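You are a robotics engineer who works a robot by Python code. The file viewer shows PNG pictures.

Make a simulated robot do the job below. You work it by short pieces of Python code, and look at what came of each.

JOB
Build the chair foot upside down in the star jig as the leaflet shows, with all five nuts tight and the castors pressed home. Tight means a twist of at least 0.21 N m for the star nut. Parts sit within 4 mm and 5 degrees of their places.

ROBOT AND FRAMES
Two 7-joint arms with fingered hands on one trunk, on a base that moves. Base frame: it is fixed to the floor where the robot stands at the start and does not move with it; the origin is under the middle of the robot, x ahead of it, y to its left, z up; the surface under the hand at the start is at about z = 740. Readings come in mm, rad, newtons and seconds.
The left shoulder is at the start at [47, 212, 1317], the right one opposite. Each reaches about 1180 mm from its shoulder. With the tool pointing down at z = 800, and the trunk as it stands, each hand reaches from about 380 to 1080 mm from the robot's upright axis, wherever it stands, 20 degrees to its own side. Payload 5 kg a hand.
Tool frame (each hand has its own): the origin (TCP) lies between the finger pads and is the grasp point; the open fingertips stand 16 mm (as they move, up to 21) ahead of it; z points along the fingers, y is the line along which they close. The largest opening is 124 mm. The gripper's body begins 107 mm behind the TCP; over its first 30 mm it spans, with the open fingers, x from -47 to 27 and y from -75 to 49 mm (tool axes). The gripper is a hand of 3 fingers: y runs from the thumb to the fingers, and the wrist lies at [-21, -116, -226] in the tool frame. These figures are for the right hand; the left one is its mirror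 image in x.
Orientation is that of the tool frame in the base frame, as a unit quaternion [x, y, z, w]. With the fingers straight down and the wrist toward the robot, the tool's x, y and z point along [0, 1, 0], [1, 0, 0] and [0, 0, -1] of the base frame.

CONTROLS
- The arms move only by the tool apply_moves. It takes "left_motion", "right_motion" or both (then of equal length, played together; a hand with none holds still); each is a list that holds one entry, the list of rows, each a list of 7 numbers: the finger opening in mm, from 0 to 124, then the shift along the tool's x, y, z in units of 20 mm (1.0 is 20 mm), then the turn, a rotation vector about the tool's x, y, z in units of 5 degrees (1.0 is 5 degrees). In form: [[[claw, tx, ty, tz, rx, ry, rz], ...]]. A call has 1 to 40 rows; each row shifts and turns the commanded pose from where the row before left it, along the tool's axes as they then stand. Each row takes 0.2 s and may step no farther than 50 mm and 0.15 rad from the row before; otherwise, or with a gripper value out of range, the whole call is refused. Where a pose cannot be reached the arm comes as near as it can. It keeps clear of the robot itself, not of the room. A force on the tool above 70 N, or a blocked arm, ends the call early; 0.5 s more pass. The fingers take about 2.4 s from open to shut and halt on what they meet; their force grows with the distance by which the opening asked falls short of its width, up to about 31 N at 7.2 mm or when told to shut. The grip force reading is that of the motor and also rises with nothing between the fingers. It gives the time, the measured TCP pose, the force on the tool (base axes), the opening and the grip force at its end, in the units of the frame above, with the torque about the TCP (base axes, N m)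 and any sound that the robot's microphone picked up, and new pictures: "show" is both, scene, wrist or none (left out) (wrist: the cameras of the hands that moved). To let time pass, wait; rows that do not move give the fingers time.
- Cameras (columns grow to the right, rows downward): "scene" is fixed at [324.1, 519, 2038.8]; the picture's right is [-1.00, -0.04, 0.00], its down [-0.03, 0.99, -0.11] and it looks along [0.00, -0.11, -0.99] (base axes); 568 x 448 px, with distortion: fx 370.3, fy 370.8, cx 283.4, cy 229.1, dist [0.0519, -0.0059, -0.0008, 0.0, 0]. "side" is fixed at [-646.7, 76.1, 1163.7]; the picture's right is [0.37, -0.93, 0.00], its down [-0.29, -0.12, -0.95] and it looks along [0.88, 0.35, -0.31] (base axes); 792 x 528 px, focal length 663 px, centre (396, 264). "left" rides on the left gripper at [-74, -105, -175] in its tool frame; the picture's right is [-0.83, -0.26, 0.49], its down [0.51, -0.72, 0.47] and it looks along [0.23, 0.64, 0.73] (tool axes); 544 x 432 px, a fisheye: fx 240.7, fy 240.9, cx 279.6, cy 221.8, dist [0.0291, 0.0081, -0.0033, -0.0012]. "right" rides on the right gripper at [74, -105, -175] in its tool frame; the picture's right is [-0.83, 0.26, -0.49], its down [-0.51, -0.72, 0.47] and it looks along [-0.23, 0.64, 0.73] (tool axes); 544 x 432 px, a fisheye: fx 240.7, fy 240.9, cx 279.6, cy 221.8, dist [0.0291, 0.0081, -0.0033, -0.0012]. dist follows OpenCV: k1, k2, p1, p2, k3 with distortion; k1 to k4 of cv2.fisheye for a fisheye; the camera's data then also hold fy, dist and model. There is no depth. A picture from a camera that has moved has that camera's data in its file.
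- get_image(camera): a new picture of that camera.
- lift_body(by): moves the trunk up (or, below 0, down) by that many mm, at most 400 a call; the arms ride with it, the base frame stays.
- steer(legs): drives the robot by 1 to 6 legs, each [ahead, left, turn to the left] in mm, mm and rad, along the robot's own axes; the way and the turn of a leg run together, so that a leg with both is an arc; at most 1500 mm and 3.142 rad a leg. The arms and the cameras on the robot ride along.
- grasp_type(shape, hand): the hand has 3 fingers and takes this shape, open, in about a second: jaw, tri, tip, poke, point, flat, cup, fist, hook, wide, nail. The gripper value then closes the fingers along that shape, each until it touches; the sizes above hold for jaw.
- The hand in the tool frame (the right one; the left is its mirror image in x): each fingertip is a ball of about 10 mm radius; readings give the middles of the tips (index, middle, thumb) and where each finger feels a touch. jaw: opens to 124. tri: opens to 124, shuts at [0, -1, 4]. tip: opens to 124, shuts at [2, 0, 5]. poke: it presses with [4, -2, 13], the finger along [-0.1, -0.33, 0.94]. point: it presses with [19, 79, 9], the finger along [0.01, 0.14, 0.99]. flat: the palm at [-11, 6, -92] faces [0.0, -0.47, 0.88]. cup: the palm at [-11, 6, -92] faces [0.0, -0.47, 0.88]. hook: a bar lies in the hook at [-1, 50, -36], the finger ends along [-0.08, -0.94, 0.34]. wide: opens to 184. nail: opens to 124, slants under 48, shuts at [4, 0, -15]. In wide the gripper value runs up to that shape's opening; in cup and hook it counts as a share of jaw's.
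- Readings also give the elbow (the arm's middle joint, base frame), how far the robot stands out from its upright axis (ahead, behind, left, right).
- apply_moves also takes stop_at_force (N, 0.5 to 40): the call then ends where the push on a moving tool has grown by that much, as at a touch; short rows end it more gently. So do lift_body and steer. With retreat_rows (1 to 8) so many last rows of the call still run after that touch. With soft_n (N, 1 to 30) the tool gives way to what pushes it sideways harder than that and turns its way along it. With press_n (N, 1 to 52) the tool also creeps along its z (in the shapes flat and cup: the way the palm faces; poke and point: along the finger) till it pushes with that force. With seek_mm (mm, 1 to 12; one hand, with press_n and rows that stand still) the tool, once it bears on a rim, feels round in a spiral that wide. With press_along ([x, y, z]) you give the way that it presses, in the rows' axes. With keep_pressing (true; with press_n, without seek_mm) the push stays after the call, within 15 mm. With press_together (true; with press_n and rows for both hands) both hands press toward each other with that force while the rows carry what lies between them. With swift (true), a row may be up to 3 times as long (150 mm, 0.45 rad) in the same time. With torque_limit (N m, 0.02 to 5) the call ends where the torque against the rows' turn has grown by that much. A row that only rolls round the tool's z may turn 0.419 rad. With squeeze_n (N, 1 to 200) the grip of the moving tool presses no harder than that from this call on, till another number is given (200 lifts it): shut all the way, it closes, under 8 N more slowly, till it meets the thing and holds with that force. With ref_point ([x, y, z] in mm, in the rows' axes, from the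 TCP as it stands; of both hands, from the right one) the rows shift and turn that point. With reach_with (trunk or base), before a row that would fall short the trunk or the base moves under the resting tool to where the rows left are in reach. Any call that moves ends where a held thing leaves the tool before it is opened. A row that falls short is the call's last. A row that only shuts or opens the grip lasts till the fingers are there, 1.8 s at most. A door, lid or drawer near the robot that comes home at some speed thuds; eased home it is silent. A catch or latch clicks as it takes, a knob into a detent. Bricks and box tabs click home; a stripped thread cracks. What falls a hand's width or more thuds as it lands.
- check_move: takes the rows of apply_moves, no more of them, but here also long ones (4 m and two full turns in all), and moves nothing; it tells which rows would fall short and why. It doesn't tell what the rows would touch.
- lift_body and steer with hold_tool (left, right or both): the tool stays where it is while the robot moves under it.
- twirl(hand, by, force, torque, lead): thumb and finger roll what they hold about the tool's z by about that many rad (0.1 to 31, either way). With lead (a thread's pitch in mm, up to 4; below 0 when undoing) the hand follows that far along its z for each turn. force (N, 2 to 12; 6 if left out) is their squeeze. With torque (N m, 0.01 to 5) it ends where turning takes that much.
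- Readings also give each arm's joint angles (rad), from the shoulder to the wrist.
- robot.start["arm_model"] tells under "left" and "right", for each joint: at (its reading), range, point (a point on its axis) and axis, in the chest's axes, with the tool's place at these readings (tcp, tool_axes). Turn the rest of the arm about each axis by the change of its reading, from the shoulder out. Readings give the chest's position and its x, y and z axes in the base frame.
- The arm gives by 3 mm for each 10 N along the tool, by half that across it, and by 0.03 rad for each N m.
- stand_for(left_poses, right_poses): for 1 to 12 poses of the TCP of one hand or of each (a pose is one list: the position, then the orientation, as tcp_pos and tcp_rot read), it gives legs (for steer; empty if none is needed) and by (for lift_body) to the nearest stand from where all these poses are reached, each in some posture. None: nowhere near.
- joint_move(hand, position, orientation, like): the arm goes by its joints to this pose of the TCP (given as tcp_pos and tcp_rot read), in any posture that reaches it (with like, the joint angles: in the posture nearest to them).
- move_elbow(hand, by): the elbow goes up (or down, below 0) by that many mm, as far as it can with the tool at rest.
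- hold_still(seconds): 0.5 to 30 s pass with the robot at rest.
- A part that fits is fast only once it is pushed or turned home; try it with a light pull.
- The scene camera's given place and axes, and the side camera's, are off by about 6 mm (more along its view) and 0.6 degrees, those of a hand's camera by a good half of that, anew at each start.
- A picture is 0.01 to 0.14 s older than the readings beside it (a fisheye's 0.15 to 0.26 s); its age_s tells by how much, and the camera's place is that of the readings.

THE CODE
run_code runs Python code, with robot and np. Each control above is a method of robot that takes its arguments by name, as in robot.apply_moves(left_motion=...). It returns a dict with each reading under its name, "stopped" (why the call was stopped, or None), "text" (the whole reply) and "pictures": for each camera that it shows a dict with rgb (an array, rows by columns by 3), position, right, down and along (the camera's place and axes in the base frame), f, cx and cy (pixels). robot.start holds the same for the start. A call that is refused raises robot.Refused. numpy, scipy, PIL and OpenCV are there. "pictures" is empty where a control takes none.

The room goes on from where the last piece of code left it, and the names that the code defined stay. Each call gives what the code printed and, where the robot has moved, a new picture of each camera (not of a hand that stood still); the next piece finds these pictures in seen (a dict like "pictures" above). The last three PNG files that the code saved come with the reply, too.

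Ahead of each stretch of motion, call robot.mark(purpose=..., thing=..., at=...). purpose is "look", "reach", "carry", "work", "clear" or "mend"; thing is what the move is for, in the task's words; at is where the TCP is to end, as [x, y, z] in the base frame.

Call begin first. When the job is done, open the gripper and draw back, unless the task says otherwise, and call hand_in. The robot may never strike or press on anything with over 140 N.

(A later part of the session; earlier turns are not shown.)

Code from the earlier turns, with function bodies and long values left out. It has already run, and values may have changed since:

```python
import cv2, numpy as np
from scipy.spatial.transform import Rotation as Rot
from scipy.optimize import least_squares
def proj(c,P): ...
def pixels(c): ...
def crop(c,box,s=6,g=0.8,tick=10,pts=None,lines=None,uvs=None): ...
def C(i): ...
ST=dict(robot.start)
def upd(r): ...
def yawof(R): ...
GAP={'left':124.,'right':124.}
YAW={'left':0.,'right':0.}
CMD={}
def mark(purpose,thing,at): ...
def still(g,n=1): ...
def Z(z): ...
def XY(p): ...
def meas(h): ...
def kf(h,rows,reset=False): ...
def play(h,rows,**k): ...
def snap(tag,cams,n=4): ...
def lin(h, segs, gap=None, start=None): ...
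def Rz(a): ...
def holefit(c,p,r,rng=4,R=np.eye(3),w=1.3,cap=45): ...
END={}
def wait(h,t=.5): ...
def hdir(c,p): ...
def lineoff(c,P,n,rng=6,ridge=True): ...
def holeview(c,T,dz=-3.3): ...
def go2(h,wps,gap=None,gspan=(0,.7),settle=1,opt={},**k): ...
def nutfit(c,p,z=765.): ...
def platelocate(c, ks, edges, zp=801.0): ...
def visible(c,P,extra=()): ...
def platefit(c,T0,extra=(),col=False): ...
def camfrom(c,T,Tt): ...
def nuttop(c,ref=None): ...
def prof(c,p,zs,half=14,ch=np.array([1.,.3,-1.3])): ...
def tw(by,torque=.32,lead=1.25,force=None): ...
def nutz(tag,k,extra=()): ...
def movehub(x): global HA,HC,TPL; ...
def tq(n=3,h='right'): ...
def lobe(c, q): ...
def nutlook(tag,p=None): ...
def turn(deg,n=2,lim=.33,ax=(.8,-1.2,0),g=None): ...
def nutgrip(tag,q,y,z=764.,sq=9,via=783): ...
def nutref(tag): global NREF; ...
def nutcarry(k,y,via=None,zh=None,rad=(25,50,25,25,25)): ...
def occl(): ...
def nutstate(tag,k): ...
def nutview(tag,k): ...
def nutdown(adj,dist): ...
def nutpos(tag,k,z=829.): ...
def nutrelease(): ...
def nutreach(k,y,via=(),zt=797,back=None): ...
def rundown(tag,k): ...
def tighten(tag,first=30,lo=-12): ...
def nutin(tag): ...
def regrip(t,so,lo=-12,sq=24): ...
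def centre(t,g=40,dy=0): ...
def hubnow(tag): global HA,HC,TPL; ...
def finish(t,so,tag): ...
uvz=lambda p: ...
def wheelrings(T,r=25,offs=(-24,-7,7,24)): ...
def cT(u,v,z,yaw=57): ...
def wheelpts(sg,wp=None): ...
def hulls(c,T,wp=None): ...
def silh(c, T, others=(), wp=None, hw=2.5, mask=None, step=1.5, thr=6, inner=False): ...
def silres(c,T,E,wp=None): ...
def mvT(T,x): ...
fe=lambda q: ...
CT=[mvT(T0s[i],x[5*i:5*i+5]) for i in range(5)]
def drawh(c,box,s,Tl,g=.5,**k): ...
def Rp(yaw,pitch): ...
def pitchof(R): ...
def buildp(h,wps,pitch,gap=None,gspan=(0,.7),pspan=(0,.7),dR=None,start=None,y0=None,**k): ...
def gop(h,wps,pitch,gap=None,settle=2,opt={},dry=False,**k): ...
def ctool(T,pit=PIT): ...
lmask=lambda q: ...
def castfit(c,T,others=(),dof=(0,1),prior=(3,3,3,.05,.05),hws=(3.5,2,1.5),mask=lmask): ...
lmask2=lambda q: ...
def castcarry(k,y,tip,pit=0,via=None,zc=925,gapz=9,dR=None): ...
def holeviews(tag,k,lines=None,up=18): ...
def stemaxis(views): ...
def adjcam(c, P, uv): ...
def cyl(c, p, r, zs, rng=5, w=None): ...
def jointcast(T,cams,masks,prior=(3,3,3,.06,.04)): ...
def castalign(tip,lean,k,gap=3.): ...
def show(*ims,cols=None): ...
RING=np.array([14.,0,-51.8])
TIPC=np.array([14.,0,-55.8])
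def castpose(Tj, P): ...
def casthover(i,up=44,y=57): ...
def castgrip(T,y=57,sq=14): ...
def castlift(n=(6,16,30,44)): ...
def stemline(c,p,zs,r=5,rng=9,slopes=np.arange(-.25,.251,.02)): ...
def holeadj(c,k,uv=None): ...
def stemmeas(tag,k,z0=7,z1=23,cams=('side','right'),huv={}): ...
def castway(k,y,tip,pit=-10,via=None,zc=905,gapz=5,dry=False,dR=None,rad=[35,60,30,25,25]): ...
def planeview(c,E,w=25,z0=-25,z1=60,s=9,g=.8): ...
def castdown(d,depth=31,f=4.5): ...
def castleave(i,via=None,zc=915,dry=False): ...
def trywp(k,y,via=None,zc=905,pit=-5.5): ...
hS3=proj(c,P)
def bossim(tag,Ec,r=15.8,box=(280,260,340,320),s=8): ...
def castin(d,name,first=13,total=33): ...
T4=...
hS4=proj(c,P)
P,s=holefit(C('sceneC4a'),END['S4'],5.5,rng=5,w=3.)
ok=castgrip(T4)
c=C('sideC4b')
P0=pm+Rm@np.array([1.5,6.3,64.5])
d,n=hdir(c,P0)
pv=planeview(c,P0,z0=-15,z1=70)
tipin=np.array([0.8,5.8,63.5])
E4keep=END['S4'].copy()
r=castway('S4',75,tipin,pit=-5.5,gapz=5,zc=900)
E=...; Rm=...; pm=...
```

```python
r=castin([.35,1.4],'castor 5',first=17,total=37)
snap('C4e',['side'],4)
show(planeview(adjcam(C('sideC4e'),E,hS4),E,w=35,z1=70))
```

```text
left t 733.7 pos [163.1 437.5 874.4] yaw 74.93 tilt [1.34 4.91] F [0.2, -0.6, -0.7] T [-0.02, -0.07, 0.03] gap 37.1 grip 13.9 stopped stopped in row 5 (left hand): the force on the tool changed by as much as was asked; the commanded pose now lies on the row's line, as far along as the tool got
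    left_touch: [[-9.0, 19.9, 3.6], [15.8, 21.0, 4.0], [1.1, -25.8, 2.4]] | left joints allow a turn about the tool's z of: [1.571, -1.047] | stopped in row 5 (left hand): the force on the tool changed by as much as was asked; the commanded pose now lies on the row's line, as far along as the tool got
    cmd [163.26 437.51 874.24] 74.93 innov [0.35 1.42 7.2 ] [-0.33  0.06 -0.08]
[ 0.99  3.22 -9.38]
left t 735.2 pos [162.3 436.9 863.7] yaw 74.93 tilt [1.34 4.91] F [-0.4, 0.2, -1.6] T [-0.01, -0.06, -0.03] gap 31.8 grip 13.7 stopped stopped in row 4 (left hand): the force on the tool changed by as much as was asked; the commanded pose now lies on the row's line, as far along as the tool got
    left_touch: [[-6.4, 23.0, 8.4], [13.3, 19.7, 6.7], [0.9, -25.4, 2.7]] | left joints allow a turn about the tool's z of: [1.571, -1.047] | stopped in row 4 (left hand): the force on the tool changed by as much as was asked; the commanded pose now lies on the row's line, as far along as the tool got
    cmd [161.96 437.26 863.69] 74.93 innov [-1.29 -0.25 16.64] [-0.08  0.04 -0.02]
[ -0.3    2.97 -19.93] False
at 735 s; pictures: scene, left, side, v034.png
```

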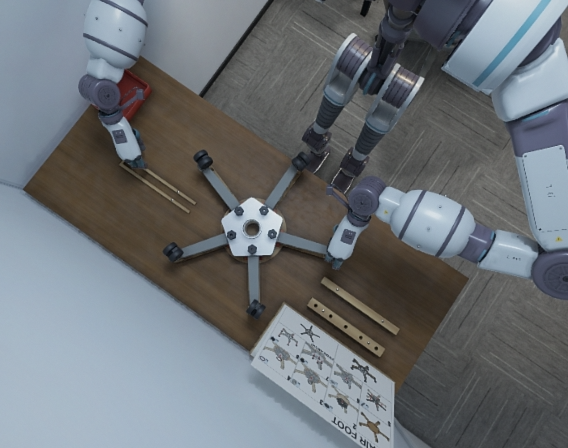

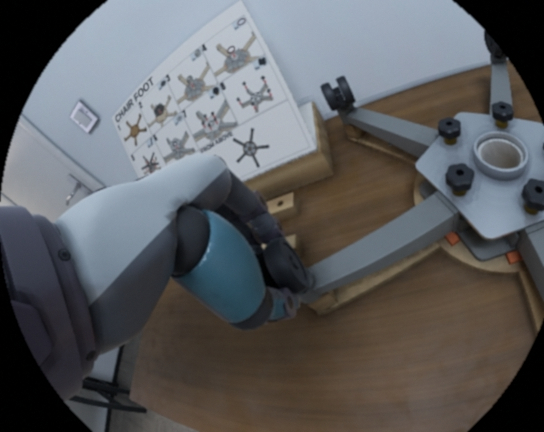

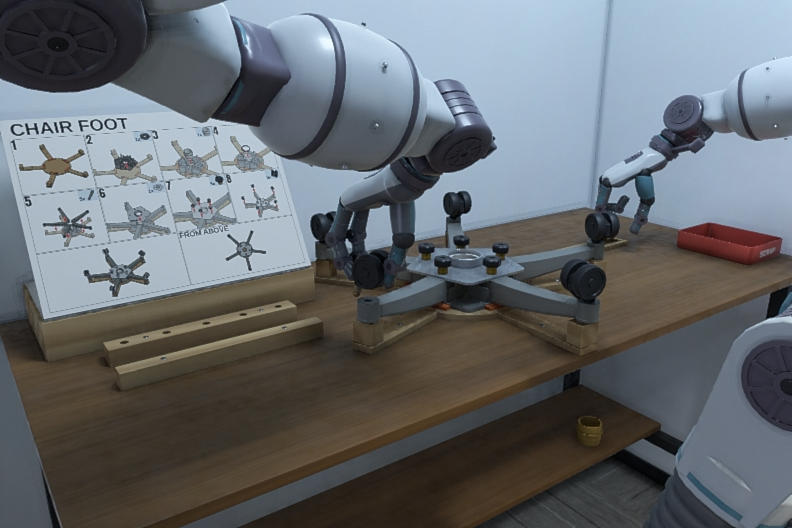

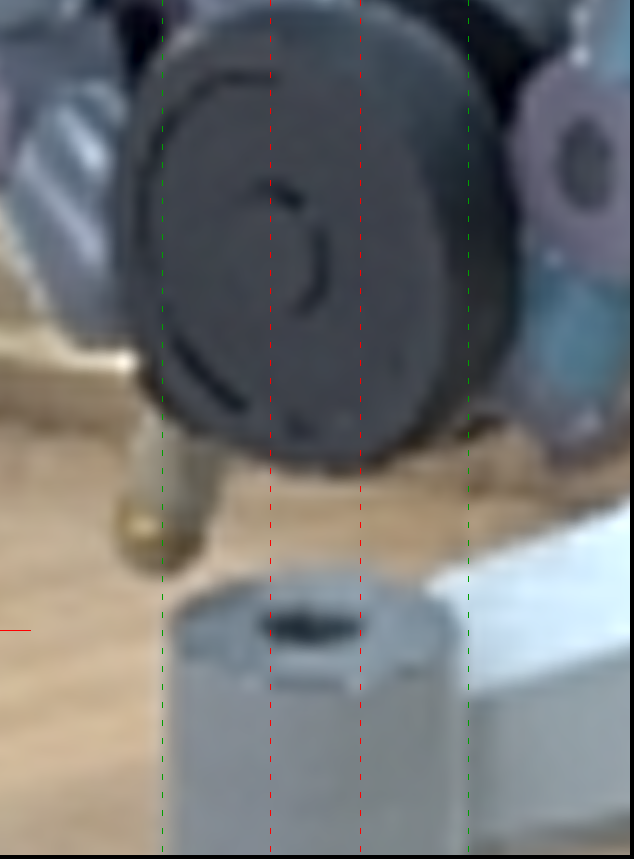

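```python
print(ST['left_fingertips'])
snap('C4f',['side','left'],6)
pm,Rm=meas('left')
cs_=adjcam(C('sideC4f'),E,hS4); cl=C('leftC4f')
Tg=(pm+Rm@np.array([1.,-2.5,2.5]),Rz(75)@np.eye(3))
u,v=np.round(proj(cs_,pm+Z(-20))); u0=proj(cs_,Tg[0]); print(u0)
smask=lambda q: (q[1]>u0[1]+9 and abs(q[0]-u0[0])<14) or (q[1]<u0[1]-10 and abs(q[0]-u0[0])<12)
Tj=jointcast(Tg,[cl,cs_],[lmask2,smask]); print(Rm.T@(Tj[0]-pm))
ul,vl=np.round(proj(cl,Tg[0]))
show(drawh(cs_,(u-32,v-32,u+32,v+32),12,[Tj]),drawh(cl,(ul-48,vl-48,ul+48,vl+48),8,[Tj]))
```

```text
[[-9.1, 24.4, 4.6], [14.7, 23.8, 3.6], [0.0, -28.5, 3.0]]
[373.35 273.03]
[28, 7] med 0.22 [ 1.34 -4.21  2.16] roll,yaw [ 4.31 11.59]
[-1.4  -6.01  0.02]
at 735 s; pictures: v035.png
```

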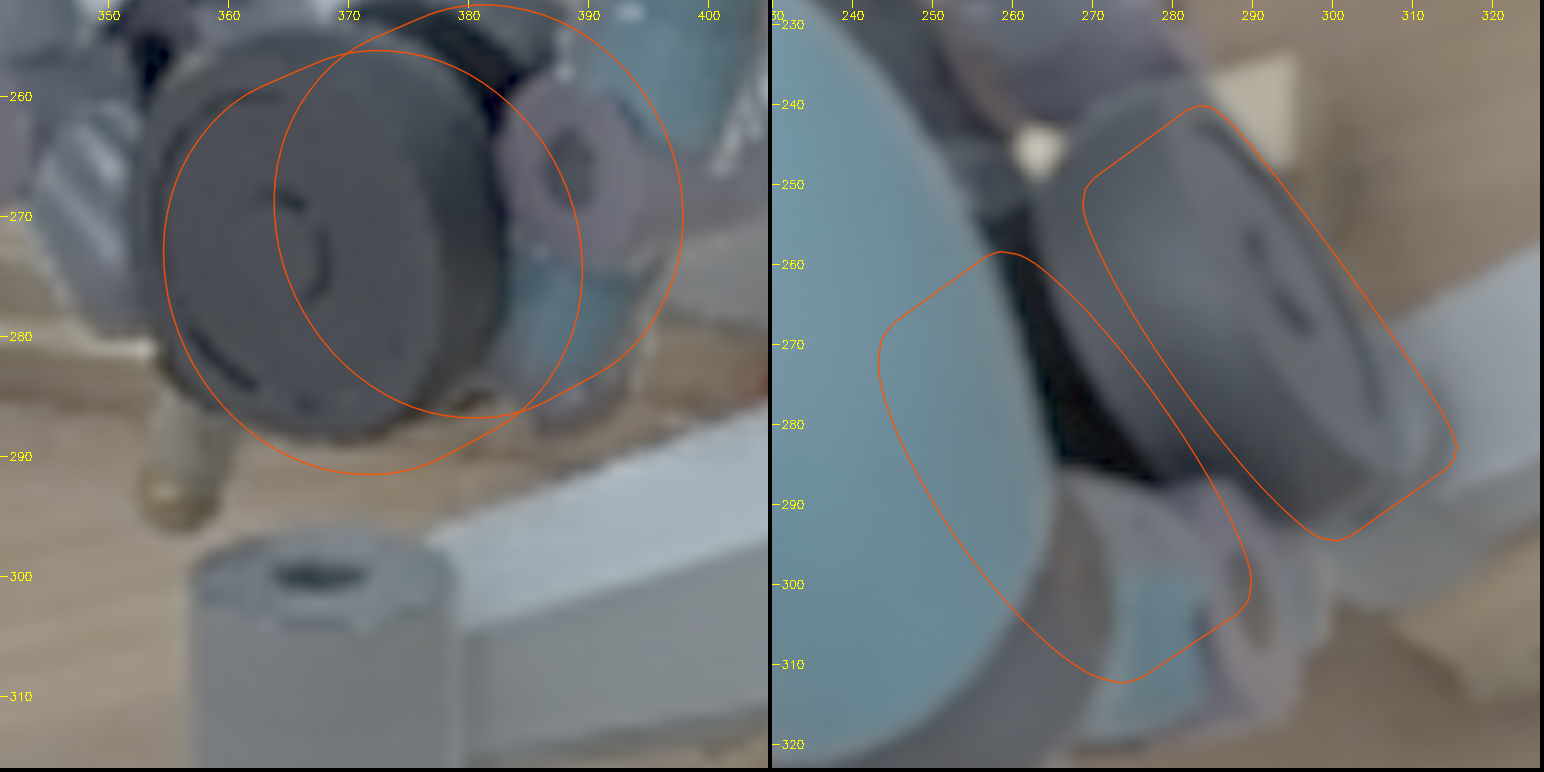

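```python
def hubres(x):
    T=mvT(Tg,np.r_[x,0,0]); return np.r_[proj(cs_,T[0]+T[1]@[0,22.5,0])-[364.0,272.6],proj(cl,T[0]+T[1]@[0,-22.5,0])-[292.3,262.3]]
s=least_squares(hubres,np.zeros(3)); T0=mvT(Tg,np.r_[s.x,0,0]); print(s.fun,Rm.T@(T0[0]-pm))
u0=proj(cs_,T0[0])
smask=lambda q: (q[1]>283 and 360<q[0]<380) or (q[1]<258 and 358<q[0]<372)
Tj=jointcast(T0,[cl,cs_],[lmask2,smask],prior=(2,2,2,.04,.03)); print(Rm.T@(Tj[0]-pm))
show(drawh(cs_,(u-32,v-32,u+32,v+32),12,[Tj]),drawh(cl,(ul-48,vl-48,ul+48,vl+48),8,[Tj]))
```

```text
[-0.65 -0.56  0.39  0.34] [ 3.45 -4.15 -6.44]
[35, 17] med 0.15 [ 2.11  0.72 -2.74] roll,yaw [3.64 2.95]
[ 1.61 -3.16 -3.6 ]
at 735 s; pictures: v036.png
```

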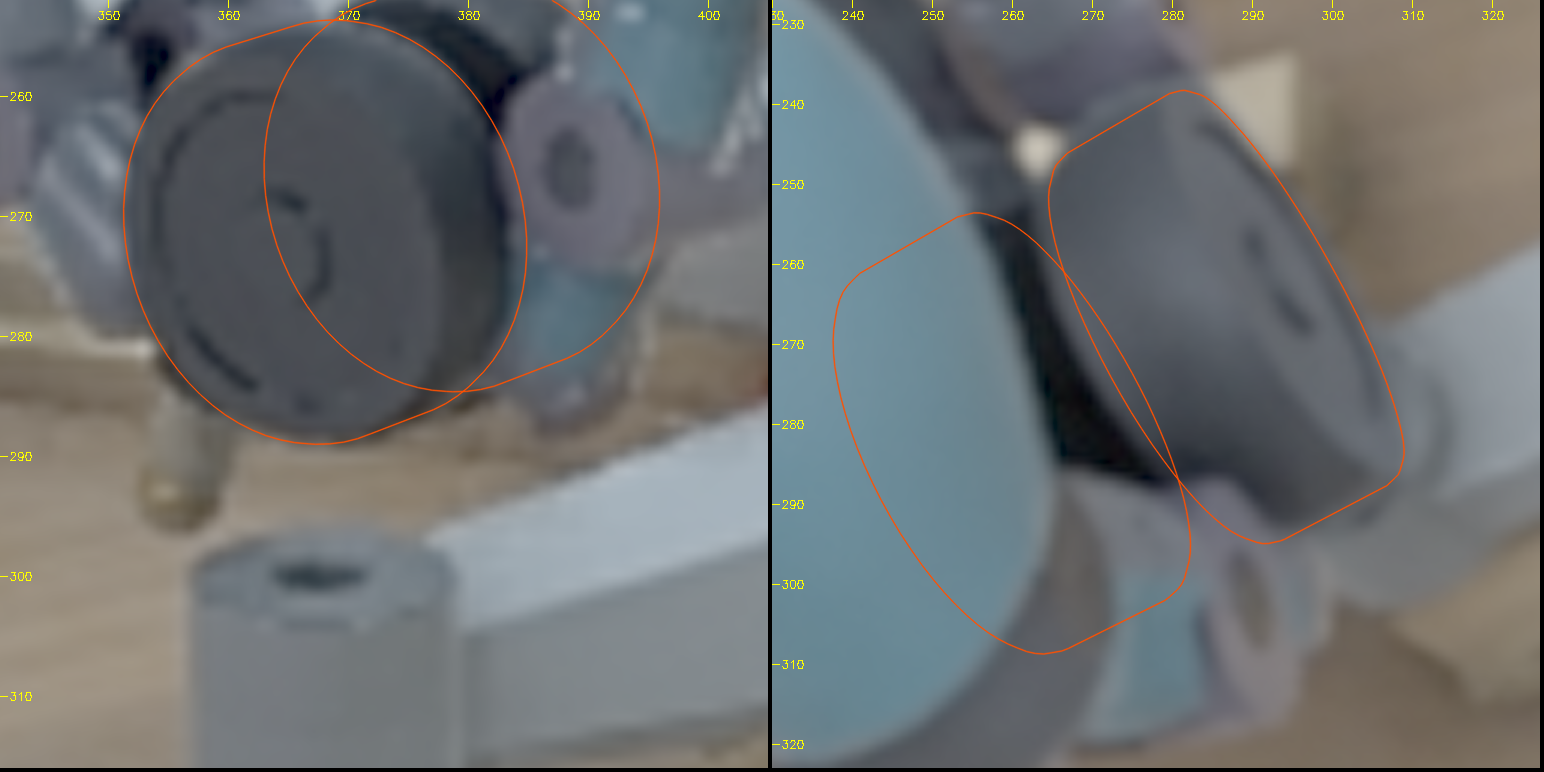

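```python
def mv6(T,x): return (T[0]+x[:3],T[1]@Rot.from_rotvec([x[3],0,x[4]]).as_matrix()@Rot.from_rotvec([0,x[5],0]).as_matrix())
def fullfit(T,cams,masks,ring,pit0=0,prior=(2.5,2.5,2.5,.03,.03)):
    x=np.zeros(6); x[5]=pit0
    for hw in (2.5,1.5,1.5):
        E_=[silh(c,mvT(T,x),(),None,hw,m) for c,m in zip(cams,masks)]
        def f(z):
            T6=mv6(T,z); rr=(proj(ring[0],T6[0]+T6[1]@RING)-ring[1])/.25
            return np.concatenate([silres(c,mvT(T,z),e)/.5 for c,e in zip(cams,E_)]+[z[:5]/np.array(prior),rr,rr])
        s=least_squares(f,x,loss='soft_l1',x_scale=[1,1,1,.03,.03,.03]); x=s.x
    print([len(e) for e in E_],x[:3],np.degrees(x[3:]),'ring res',s.fun[-2:]*.25); return mv6(T,x)
csc=adjcam(C('sideC4c'),E,hS4); clc=C('leftC4c')
uc,vc=np.round(proj(csc,E+Z(35)))
Tq=(E+np.array([-.4,-1.8,7])-Rz(75)@TIPC,Rz(75)@np.eye(3))
print(proj(csc,Tq[0]+Tq[1]@RING),proj(csc,Tq[0]))
T6=fullfit(T0,[cl,cs_],[lmask2,lambda q: (q[1]>283 and 360<q[0]<380) or (q[1]<258 and 358<q[0]<372)],(cs_,np.array([355.9,293.2])),pit0=-.4)
print('axle in tool',Rm.T@(T6[0]-pm),'tip',T6[0]+T6[1]@TIPC-E,'lean',np.degrees(T6[1][:2,2]))
def drawstem(im,c,box,s,T):
    for r_,z in ((5,-51.8),(5,-32),(8.5,-32)):
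        a=np.linspace(0,2*np.pi,40); P=np.stack([14+r_*np.cos(a),r_*np.sin(a),z+0*a],-1)@T[1].T+T[0]
        cv2.polylines(im,[np.round((proj(c,P)-box[:2])*s*8).astype(np.int32)],True,(0,255,0),1,cv2.LINE_AA,3)
    return im
b1=(u-32,v-32,u+32,v+32); b2=(uc-32,vc-32,uc+32,vc+32)
show(drawstem(drawh(cs_,b1,12,[T6]),cs_,b1,12,T6),drawstem(drawh(csc,b2,12,[Tq]),csc,b2,12,Tq))
```

```text
[368.87 293.34] [376.09 261.02]
[35, 17] [ 1.6   0.39 -2.35] [  1.73   1.92 -21.76] ring res [-0.03  0.02]
axle in tool [ 2.01 -3.57 -4.03] tip [ 0.28 20.68  4.36] lean [ -3.25 -21.08]
at 735 s; pictures: v037.png
```

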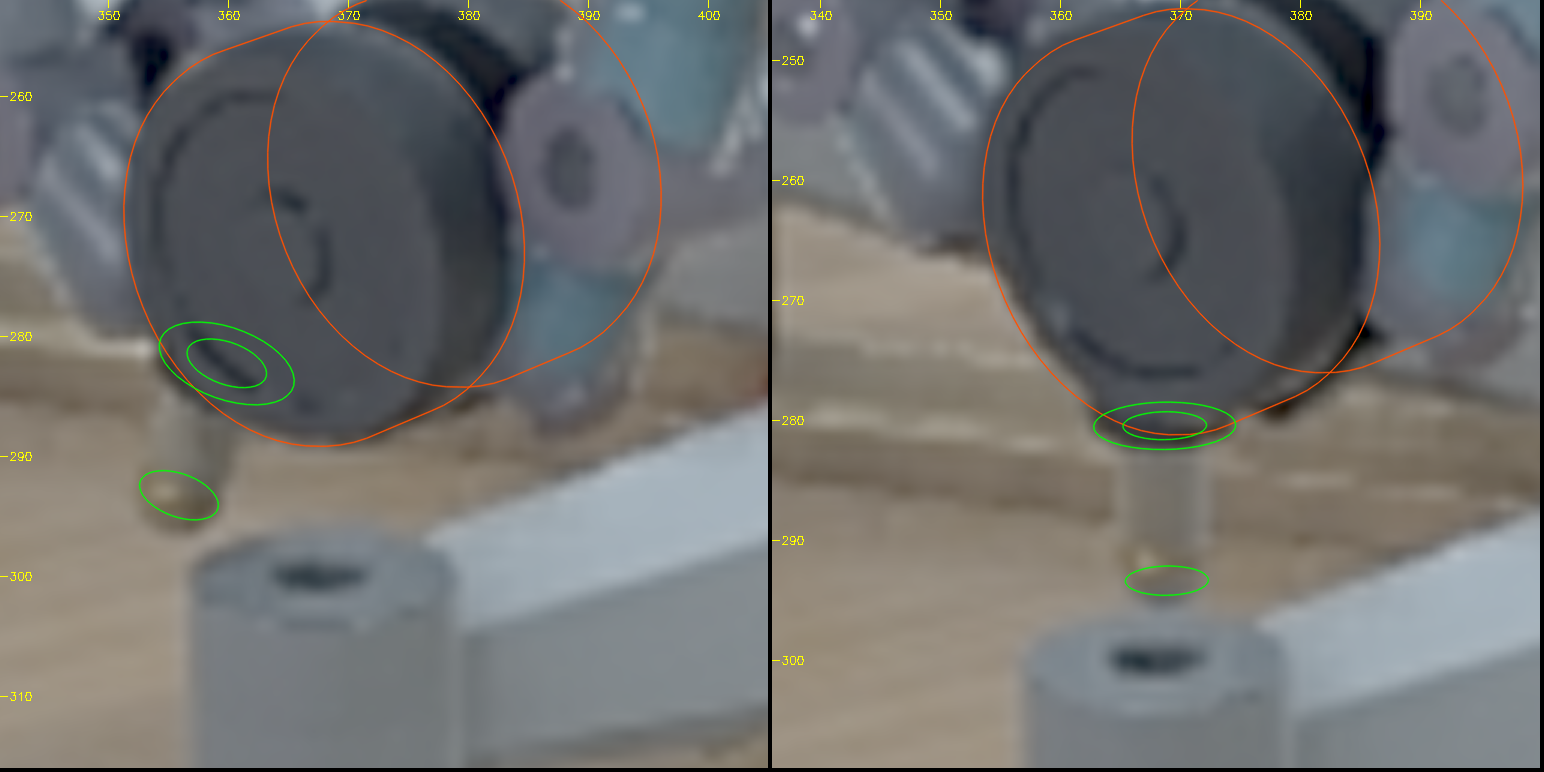

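```python
RING0=RING.copy(); RING=np.array([14,0,-49.6])
m4=lambda q: (q[1]>283 and 360<q[0]<380) or (q[1]<258 and 358<q[0]<372) or (q[0]<356 and q[1]>279)
for pr in ((2.5,2.5,2.5,.03,.03),(2.5,2.5,2.5,.012,.012)):
    T6=fullfit(T0,[cl,cs_],[lmask2,m4],(cs_,np.array([355.8,293.0])),pit0=-.4,prior=pr)
    print('axle in tool',Rm.T@(T6[0]-pm),'tip',T6[0]+T6[1]@TIPC-E,'lean',np.degrees(T6[1][:2,2]),'tip tool',Rm.T@(T6[0]+T6[1]@TIPC-pm))
mc=lambda q: (q[0]<362 and q[1]>264) or (375<q[0]<377.5 and q[1]>275) or (q[1]<249 and 360<q[0]<372)
Tq6=fullfit(Tq,[clc,csc],[lmask2,mc],(csc,np.array([368.9,291.6])))
print('pre-roll tip',Tq6[0]+Tq6[1]@TIPC-E,'lean',np.degrees(Tq6[1][:2,2]))
c=C('rightC3a'); print(c['position'],proj(c,E),proj(c,END['S3']))
b3=(ul-48,vl-48,ul+48,vl+48)
show(drawh(clc,b3,8,[Tq6],g=.6),drawh(cl,b3,8,[T6],g=.6))
```

```text
[34, 21] [ 1.86  1.13 -3.07] [  3.01   2.49 -20.76] ring res [-0.  0.]
axle in tool [ 1.95 -2.86 -3.24] tip [-1.01 20.95  3.13] lean [ -1.67 -20.5 ] tip tool [ 5.91 25.56 46.62]
[34, 20] [ 1.72  1.18 -3.2 ] [  2.69   2.03 -20.94] ring res [ 0.06 -0.05]
axle in tool [ 2.1  -2.86 -3.11] tip [-0.59 21.03  3.08] lean [ -2.16 -20.56] tip tool [ 5.53 25.74 46.69]
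[51, 17] [0.18 0.01 1.37] [1.17 0.48 1.19] ring res [ 0.04 -0.07]
pre-roll tip [-1.73 -2.59  8.11] lean [1.43 0.85]
[754.07  25.52 975.09] [127.52  -9.9 ] [21.22 27.87]
at 735 s; pictures: v038.png
```

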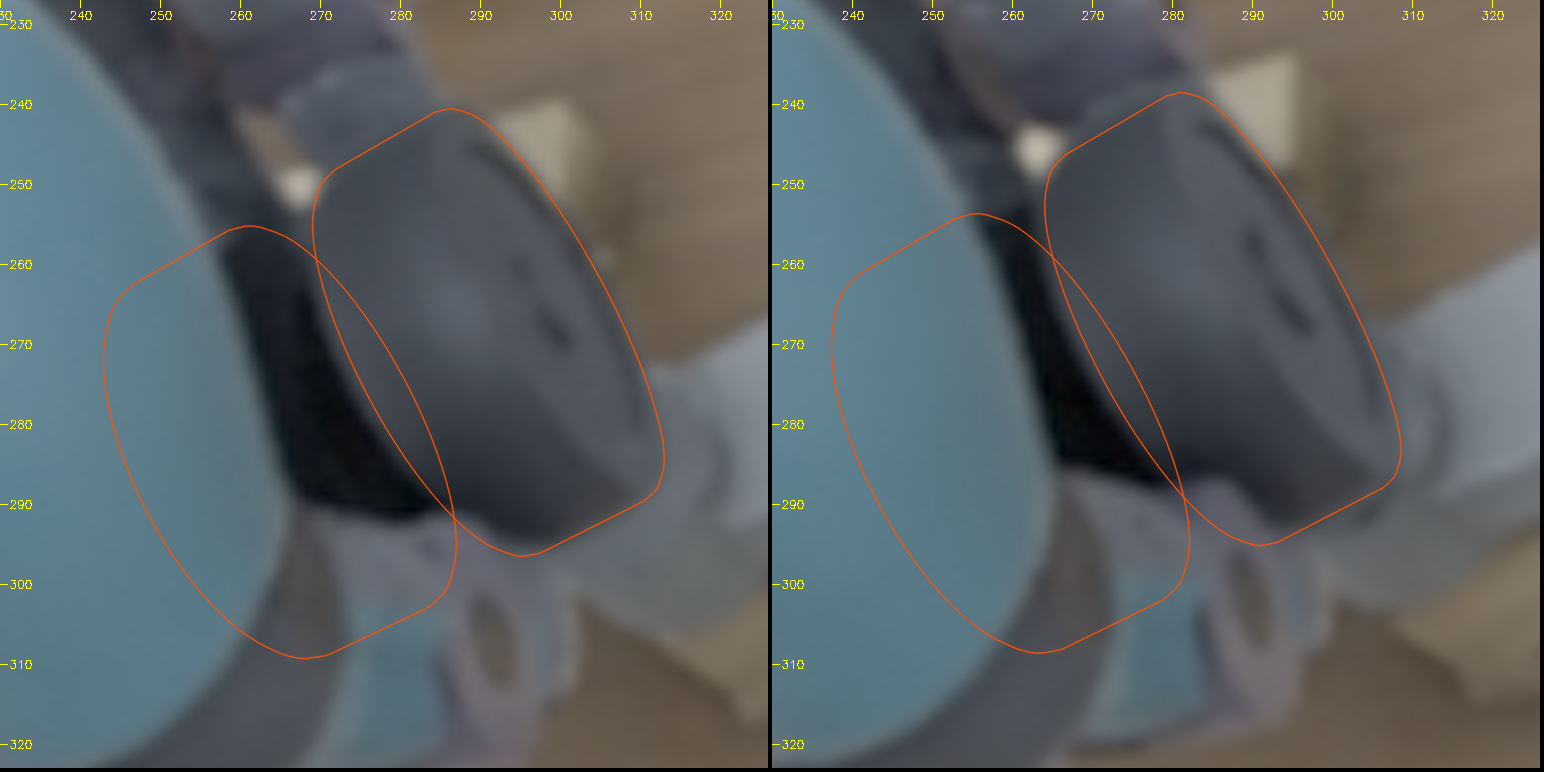

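```python
tip=E+np.array([0.3,21.2,3.0]); lean=np.tan(np.radians([-3.0,-20.5]))
q,Rq=castalign(tip,lean,'S4',6.5); p,R=CMD['left']
print(q-p,pitchof(Rq),yawof(Rq))
tt=R.T@(tip-p); w=Rot.from_matrix(Rq@R.T).as_rotvec(); WL=[]
for f,zf in ((.15,.9),(.4,1.3),(.65,1.3),(.88,1.15),(1,1)):
    Rf=Rot.from_rotvec(w*f).as_matrix()@R; tf=XY(tip+(E-tip)*f)+Z(tip[2]+3.5*zf); WL.append((tf-Rf@tt,Rf,1))
rowsL=lin('left',WL)+still(0,2)
pr_,Rr_=CMD['right']; Rr2=Rp(110,-10); pr2=pr_+Z(8)
rowsR=lin('right',[(pr2,Rr2,5)])+still(GAP['right'],2)
c=C('rightC3a'); c2=dict(c); c2.pop('raw',None); dRr=Rr2@Rr_.T; c2['position']=pr2+dRr@(c['position']-pr_)
for k_ in ('right','down','along'): c2[k_]=dRr@c[k_]
print(c2['position'],proj(c2,E),proj(c2,E+Z(40)))
print(robot.check_move(left_motion=[rowsL],right_motion=[rowsR])['text'])
print([np.round(q+Rq@np.array(t)-E) for t in ST['left_fingertips']])
```

```text
[ 2.14 -3.76 11.45] 15.344953524710355 74.67847080393426
[785.16  -9.05 962.19] [162.63  27.63] [168.06  14.71]
every row is in reach
left fingertips at the last pose, as now bent (base frame): [[179.0, 452.0, 864.0], [156.0, 458.0, 864.0], [157.0, 406.0, 879.0]]
right fingertips at the last pose, as now bent (base frame): [[797.0, 170.0, 807.0], [825.0, 134.0, 863.0], [818.0, 116.0, 799.0]]
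[array([14.,  6., 48.]), array([-9., 12., 48.]), array([ -8., -40.,  63.])]
at 735 s; pictures: scene, side
```

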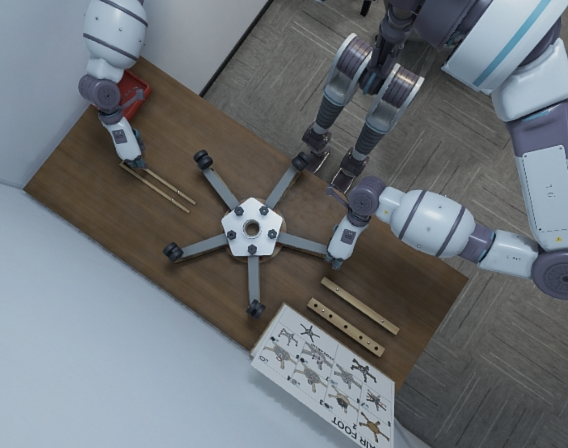

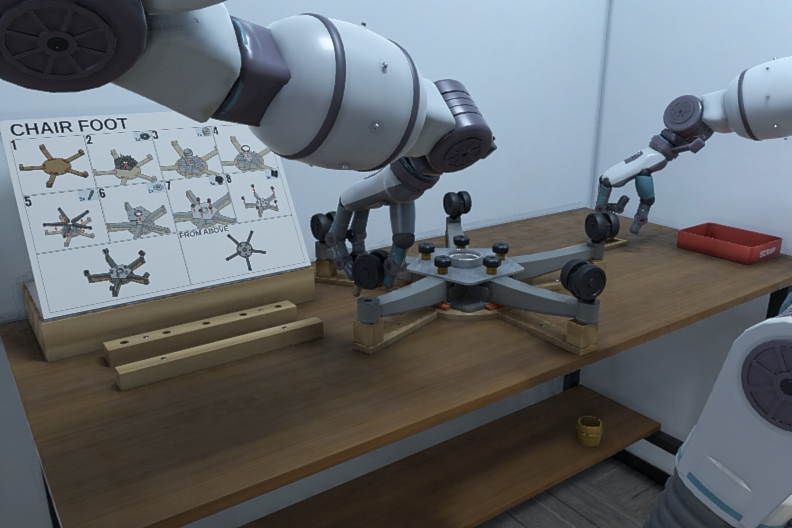

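```python
Rr2=Rp(110,-6); pr2=pr_+Z(90)
rowsR=lin('right',[(pr2,Rr2,5)])+still(GAP['right'],2)
t=robot.check_move(left_motion=[rowsL],right_motion=[rowsR])['text']; print(t.split('\n')[0])
if 'every row is in reach' in t:
    mark('mend','castor 5 upright over the leg-end hole',q)
    p0m,R0m=meas('left')
    r=upd(robot.apply_moves(left_motion=[rowsL],right_motion=[rowsR]))
    print(r['stopped'],kf('left',rowsL),kf('right',rowsR)); YAW['right']=110.
    print(CMD['left'][0]-q,CMD['right'][0]-pr2,meas('left')[0]-q,ST['left_fingertips'],ST['left_grip_force'])
    snap('C4g',['side','left','right'],8)
    cs_=adjcam(C('sideC4g'),E,hS4); cr_=C('rightC4g')
    show(planeview(cs_,E),planeview(cr_,E),bossim('C4g',E,box=(270,240,330,300),s=11))
```

```text
every row is in reach
None [ 0.49  0.9  -0.35  0.01 -0.    0.  ] [-0.59  2.61  0.96  0.01 -0.    0.01]
[ 0.24  0.44 -0.19] [0.03 0.88 0.28] [ 0.49  0.9  -0.35] [[-9.1, 24.4, 4.6], [14.7, 23.8, 3.6], [0.0, -28.5, 3.0]] 13.9
at 737 s; pictures: scene, right, left, side, v039.png
```

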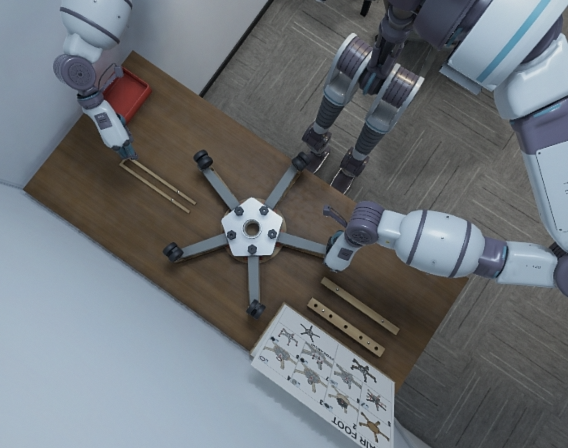

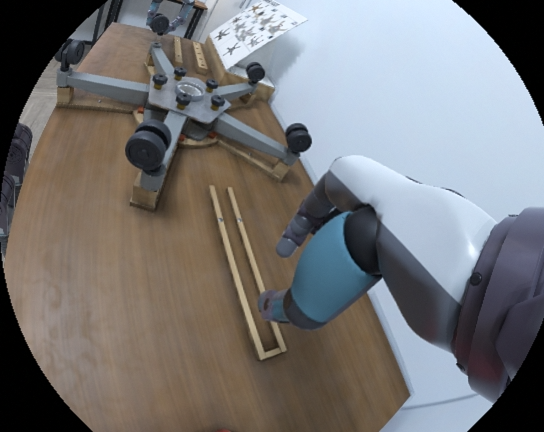

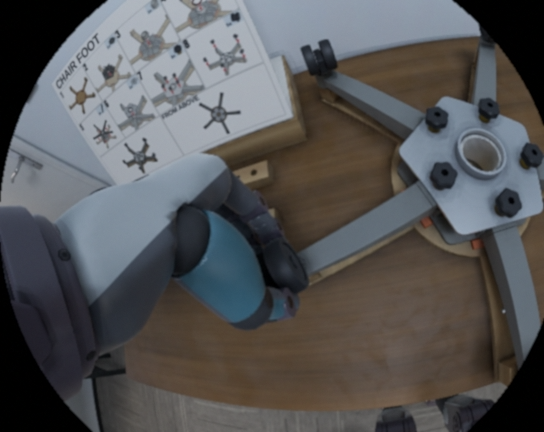

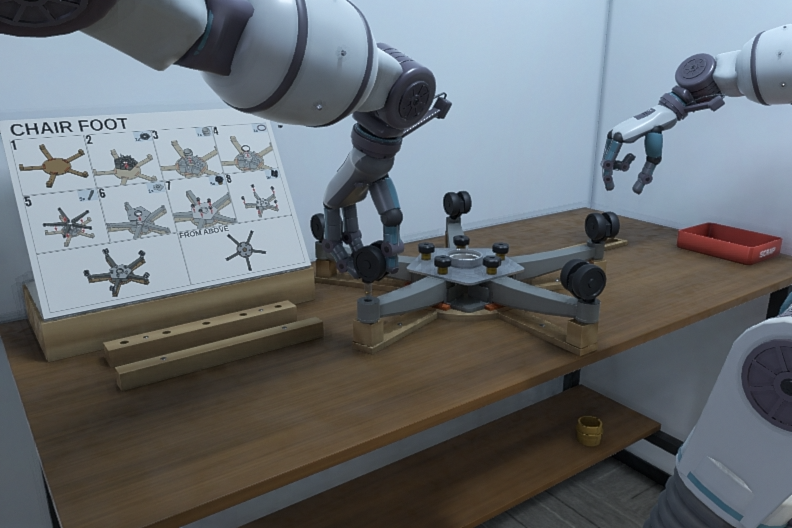

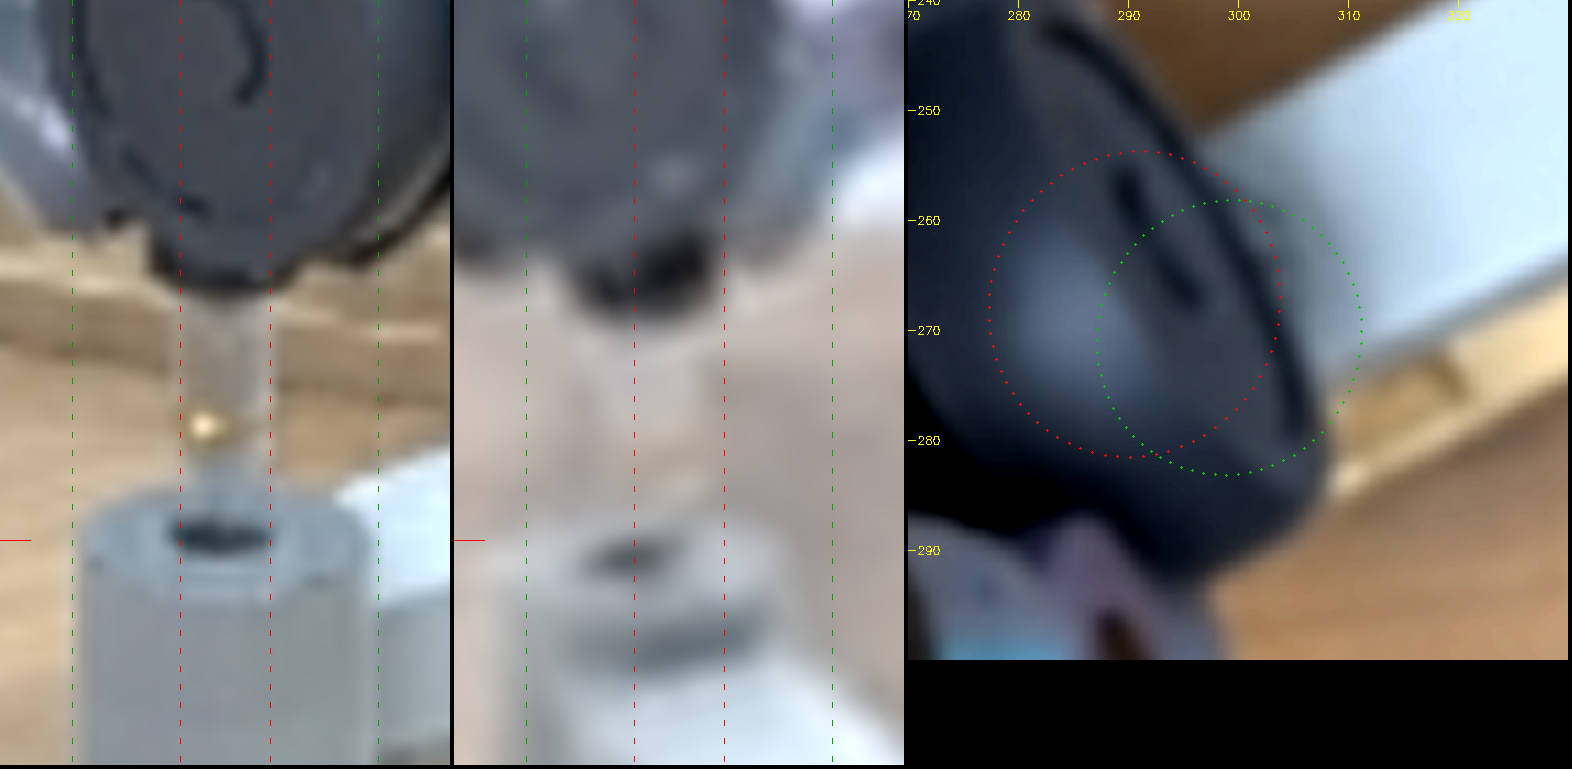

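```python
snap('C4h',['right'],24)
cr_=C('rightC4h'); P,s=holefit(cr_,E,5.5,rng=9,w=2.5); print(P-E,s); cra=adjcam(cr_,E,proj(cr_,P)); print(hdir(cra,E))
def pv2(c,E,w=28,z0=-18,z1=45,s=12,lo=None,hi=None):
    d,n=hdir(c,E); a=np.arange(w,-w,-1/s); zz=np.arange(z1,z0,-1/s); P=E+a[None,:,None]*n+zz[:,None,None]*np.array([0,0,1.])
    uv=proj(c,P.reshape(-1,3)).reshape(len(zz),len(a),2).astype(np.float32); return cv2.remap(pixels(c).astype(np.float32),uv[...,0],uv[...,1],cv2.INTER_CUBIC),a,zz
im,a,zz=pv2(cra,E); reg=im[(zz<22)&(zz>-8)]; lo,hi=np.percentile(reg,1),np.percentile(reg,99.5)
o=np.clip((im-lo)/(hi-lo)*255,0,255).astype(np.uint8).copy(); o2=np.clip(im/hi*255,0,255).astype(np.uint8).copy()
for I in (o,o2):
  for t in (-5,5,-16,16,-8.5,8.5):
    x=int((28-t)*12)
    for y in range(0,len(zz),24): cv2.line(I,(x,y),(x,y+5),(255,0,0) if abs(t)<6 else (0,160,0),1)
show(o,o2)
for z0_,z1_ in ((25,29),(14,21),(8,13),(-2,2),(-12,-7)):
    pr=im[(zz>z0_)&(zz<z1_)].mean(0)[::24]; print(z0_,np.round(pr.mean(1)).astype(int).tolist())
print(np.round(a[::24]).astype(int).tolist())
```

```text
[ 2.   -7.84  0.  ] 5.592340469360352
(array([-0.81,  0.58,  0.  ]), array([-0.58, -0.81,  0.  ]))
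25 [95, 96, 95, 96, 95, 93, 93, 94, 95, 97, 86, 69, 52, 40, 42, 40, 42, 52, 68, 86, 100, 101, 98, 97, 95, 93, 94, 94]
14 [103, 103, 102, 101, 101, 100, 99, 98, 96, 93, 90, 86, 89, 95, 96, 96, 97, 94, 84, 78, 78, 79, 79, 79, 80, 83, 84, 84]
8 [95, 94, 95, 95, 95, 94, 93, 92, 89, 86, 81, 79, 82, 85, 85, 85, 86, 87, 84, 80, 79, 78, 78, 77, 77, 77, 77, 78]
-2 [100, 98, 97, 97, 97, 99, 103, 105, 104, 104, 98, 87, 69, 54, 48, 52, 65, 81, 96, 101, 100, 97, 88, 79, 75, 76, 78, 80]
-12 [101, 101, 101, 101, 102, 103, 101, 92, 84, 82, 78, 72, 67, 64, 61, 57, 55, 55, 57, 59, 63, 77, 90, 90, 84, 81, 82, 84]
[28, 26, 24, 22, 20, 18, 16, 14, 12, 10, 8, 6, 4, 2, 0, -2, -4, -6, -8, -10, -12, -14, -16, -18, -20, -22, -24, -26]
at 737 s; pictures: v040.png
```

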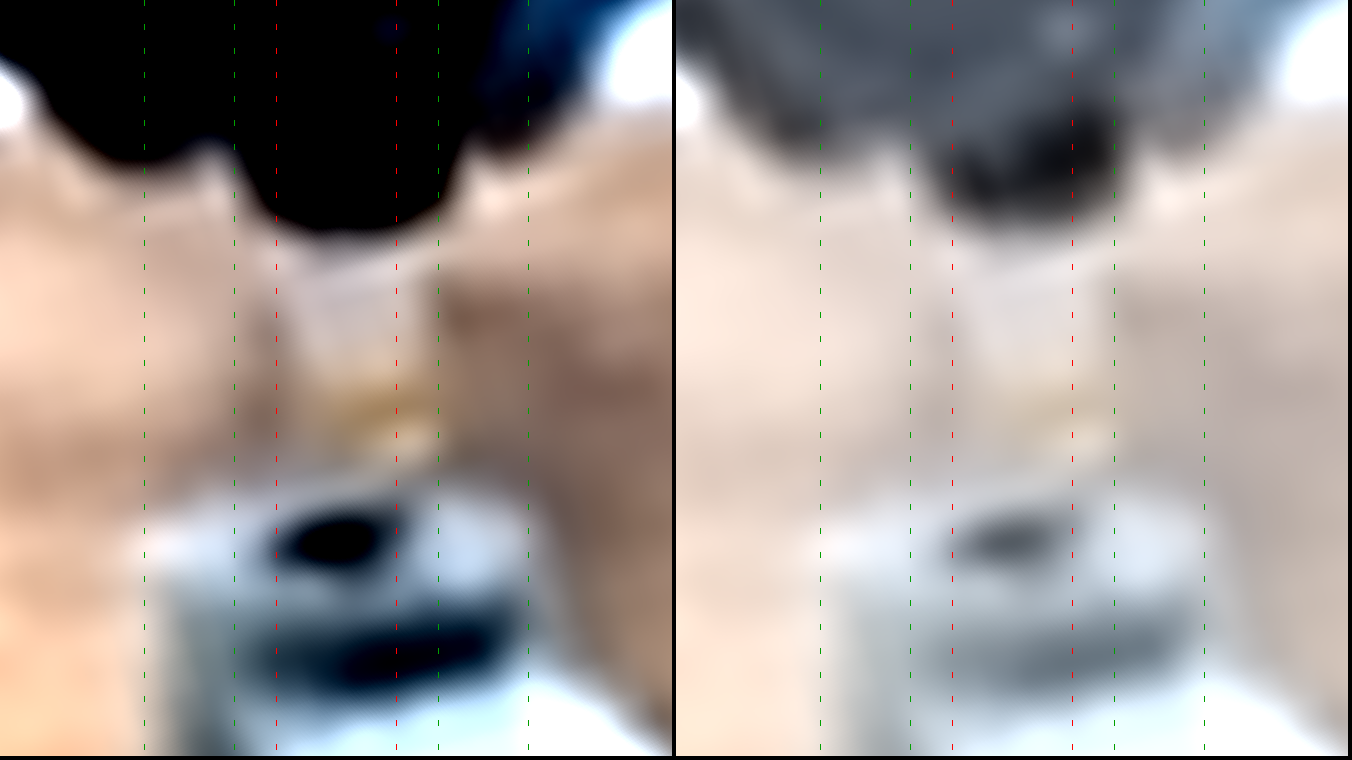

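```python
tip=E+np.array([2.1,1.3,6.5]); q,Rq=castalign(tip,(-.045,-.02),'S4',4.0); p,R=CMD['left']; print(q-p)
p0m,R0m=meas('left')
mark('mend','castor 5 over the leg-end hole',q)
r=play('left',lin('left',[(q,Rq,2)])+still(0,2))
p1m,R1m=meas('left'); print('tip now by readings',p1m+R1m@R0m.T@(tip-p0m)-E)
snap('C4i',['side','right'],20)
def twoviews(tag):
    cs_=adjcam(C('side'+tag),E,hS4); cr_=C('right'+tag); P,s=holefit(cr_,E+np.array([2,-7.8,0]),5.5,rng=5,w=2.5); cra=adjcam(cr_,E,proj(cr_,P)); out=[]
    for c in (cs_,cra):
        im,a,zz=pv2(c,E); reg=im[(zz<20)&(zz>-8)]; lo,hi=np.percentile(reg,1)*.8,np.percentile(reg,99.5)
        o=np.clip((im-lo)/(hi-lo)*255,0,255).astype(np.uint8).copy()
        for t in (-5,5,-16,16,-8.5,8.5):
            x=int((28-t)*12)
            for y in range(0,len(zz),24): cv2.line(o,(x,y),(x,y+5),(255,0,0) if abs(t)<6 else (0,160,0),1)
        out.append(o)
    return out
show(*twoviews('C4i'))
```

```text
[ 0.25 -0.26 -2.16]
left t 737.7 pos [164.4 433.1 873. ] yaw 75.20 tilt [ -3.92 -16.18] F [-0.2, 0.1, -0.6] T [0.01, 0.01, -0.03] gap 31.7 grip 13.7 stopped None
    left_mean force: [-0.55, 0.06, -0.77] | left_touch: [[-5.1, 21.8, 8.5], [14.2, 19.8, 6.9], [0.8, -25.5, 2.3]] | right_mean force: [-0.26, 0.33, -0.39] | left joints allow a turn about the tool's z of: [4.363, -1.396]
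    cmd [164.65 433.57 872.96] 75.20 innov [ 0.15 -0.32  0.5 ] [ 0.07 -0.01 -0.06]
tip now by readings [-0.13 -0.95  4.64]
at 738 s; pictures: scene, side, v041.png
```

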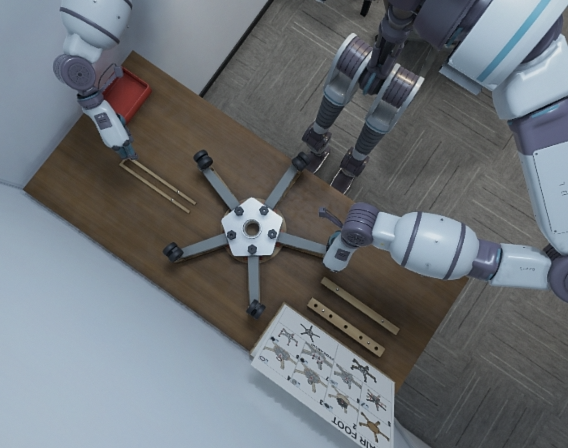

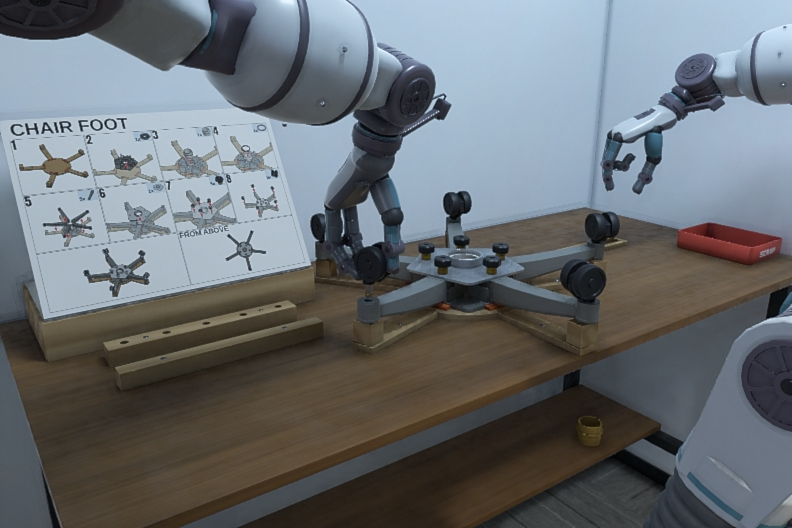

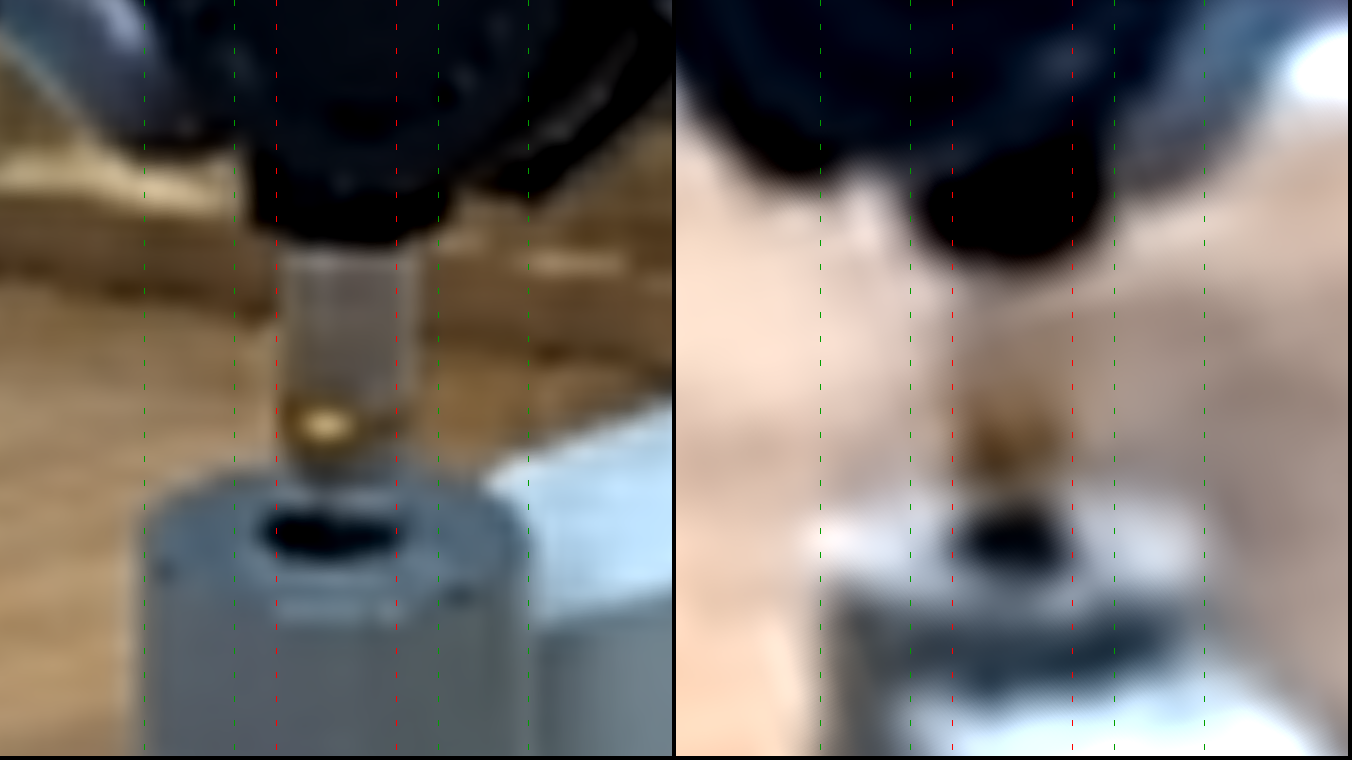

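```python
p,R=CMD['left']; pm=meas('left')[0]; d=np.array([-.9,.3,0])
mark('carry','castor 5 into the leg-end hole',p+d+Z(-14))
r=play('left',lin('left',[(p+d+Z(-1),R,1),(p+d+Z(-14),R,6)])+still(0,1),stop_at_force=2.8)
print(meas('left')[0]-pm,ST['left_fingertips'])
snap('C4j',['side','right'],10)
show(*twoviews('C4j'))
```

```text
left t 739.5 pos [163.5 432.5 866. ] yaw 75.30 tilt [ -3.77 -15.98] F [1.4, 1.0, -1.0] T [0.0, -0.09, 0.02] gap 31.2 grip 14.0 stopped stopped in row 6 (left hand): the force on the tool changed by as much as was asked; the commanded pose now lies on the row's line, as far along as the tool got
    left_touch: [[-6.0, 24.1, 10.0], [13.8, 19.6, 6.5], [0.6, -22.5, 2.3]] | left joints allow a turn about the tool's z of: [4.363, -1.396] | stopped in row 6 (left hand): the force on the tool changed by as much as was asked; the commanded pose now lies on the row's line, as far along as the tool got
    cmd [164.56 433.01 865.74] 75.30 innov [ 0.81 -0.86  6.77] [ 0.19 -0.15 -0.03]
[-0.19 -0.36 -7.55] [[-9.1, 24.4, 4.6], [14.7, 24.8, 4.8], [-0.3, -26.9, 2.4]]
at 739 s; pictures: scene, left, side, v042.png
```

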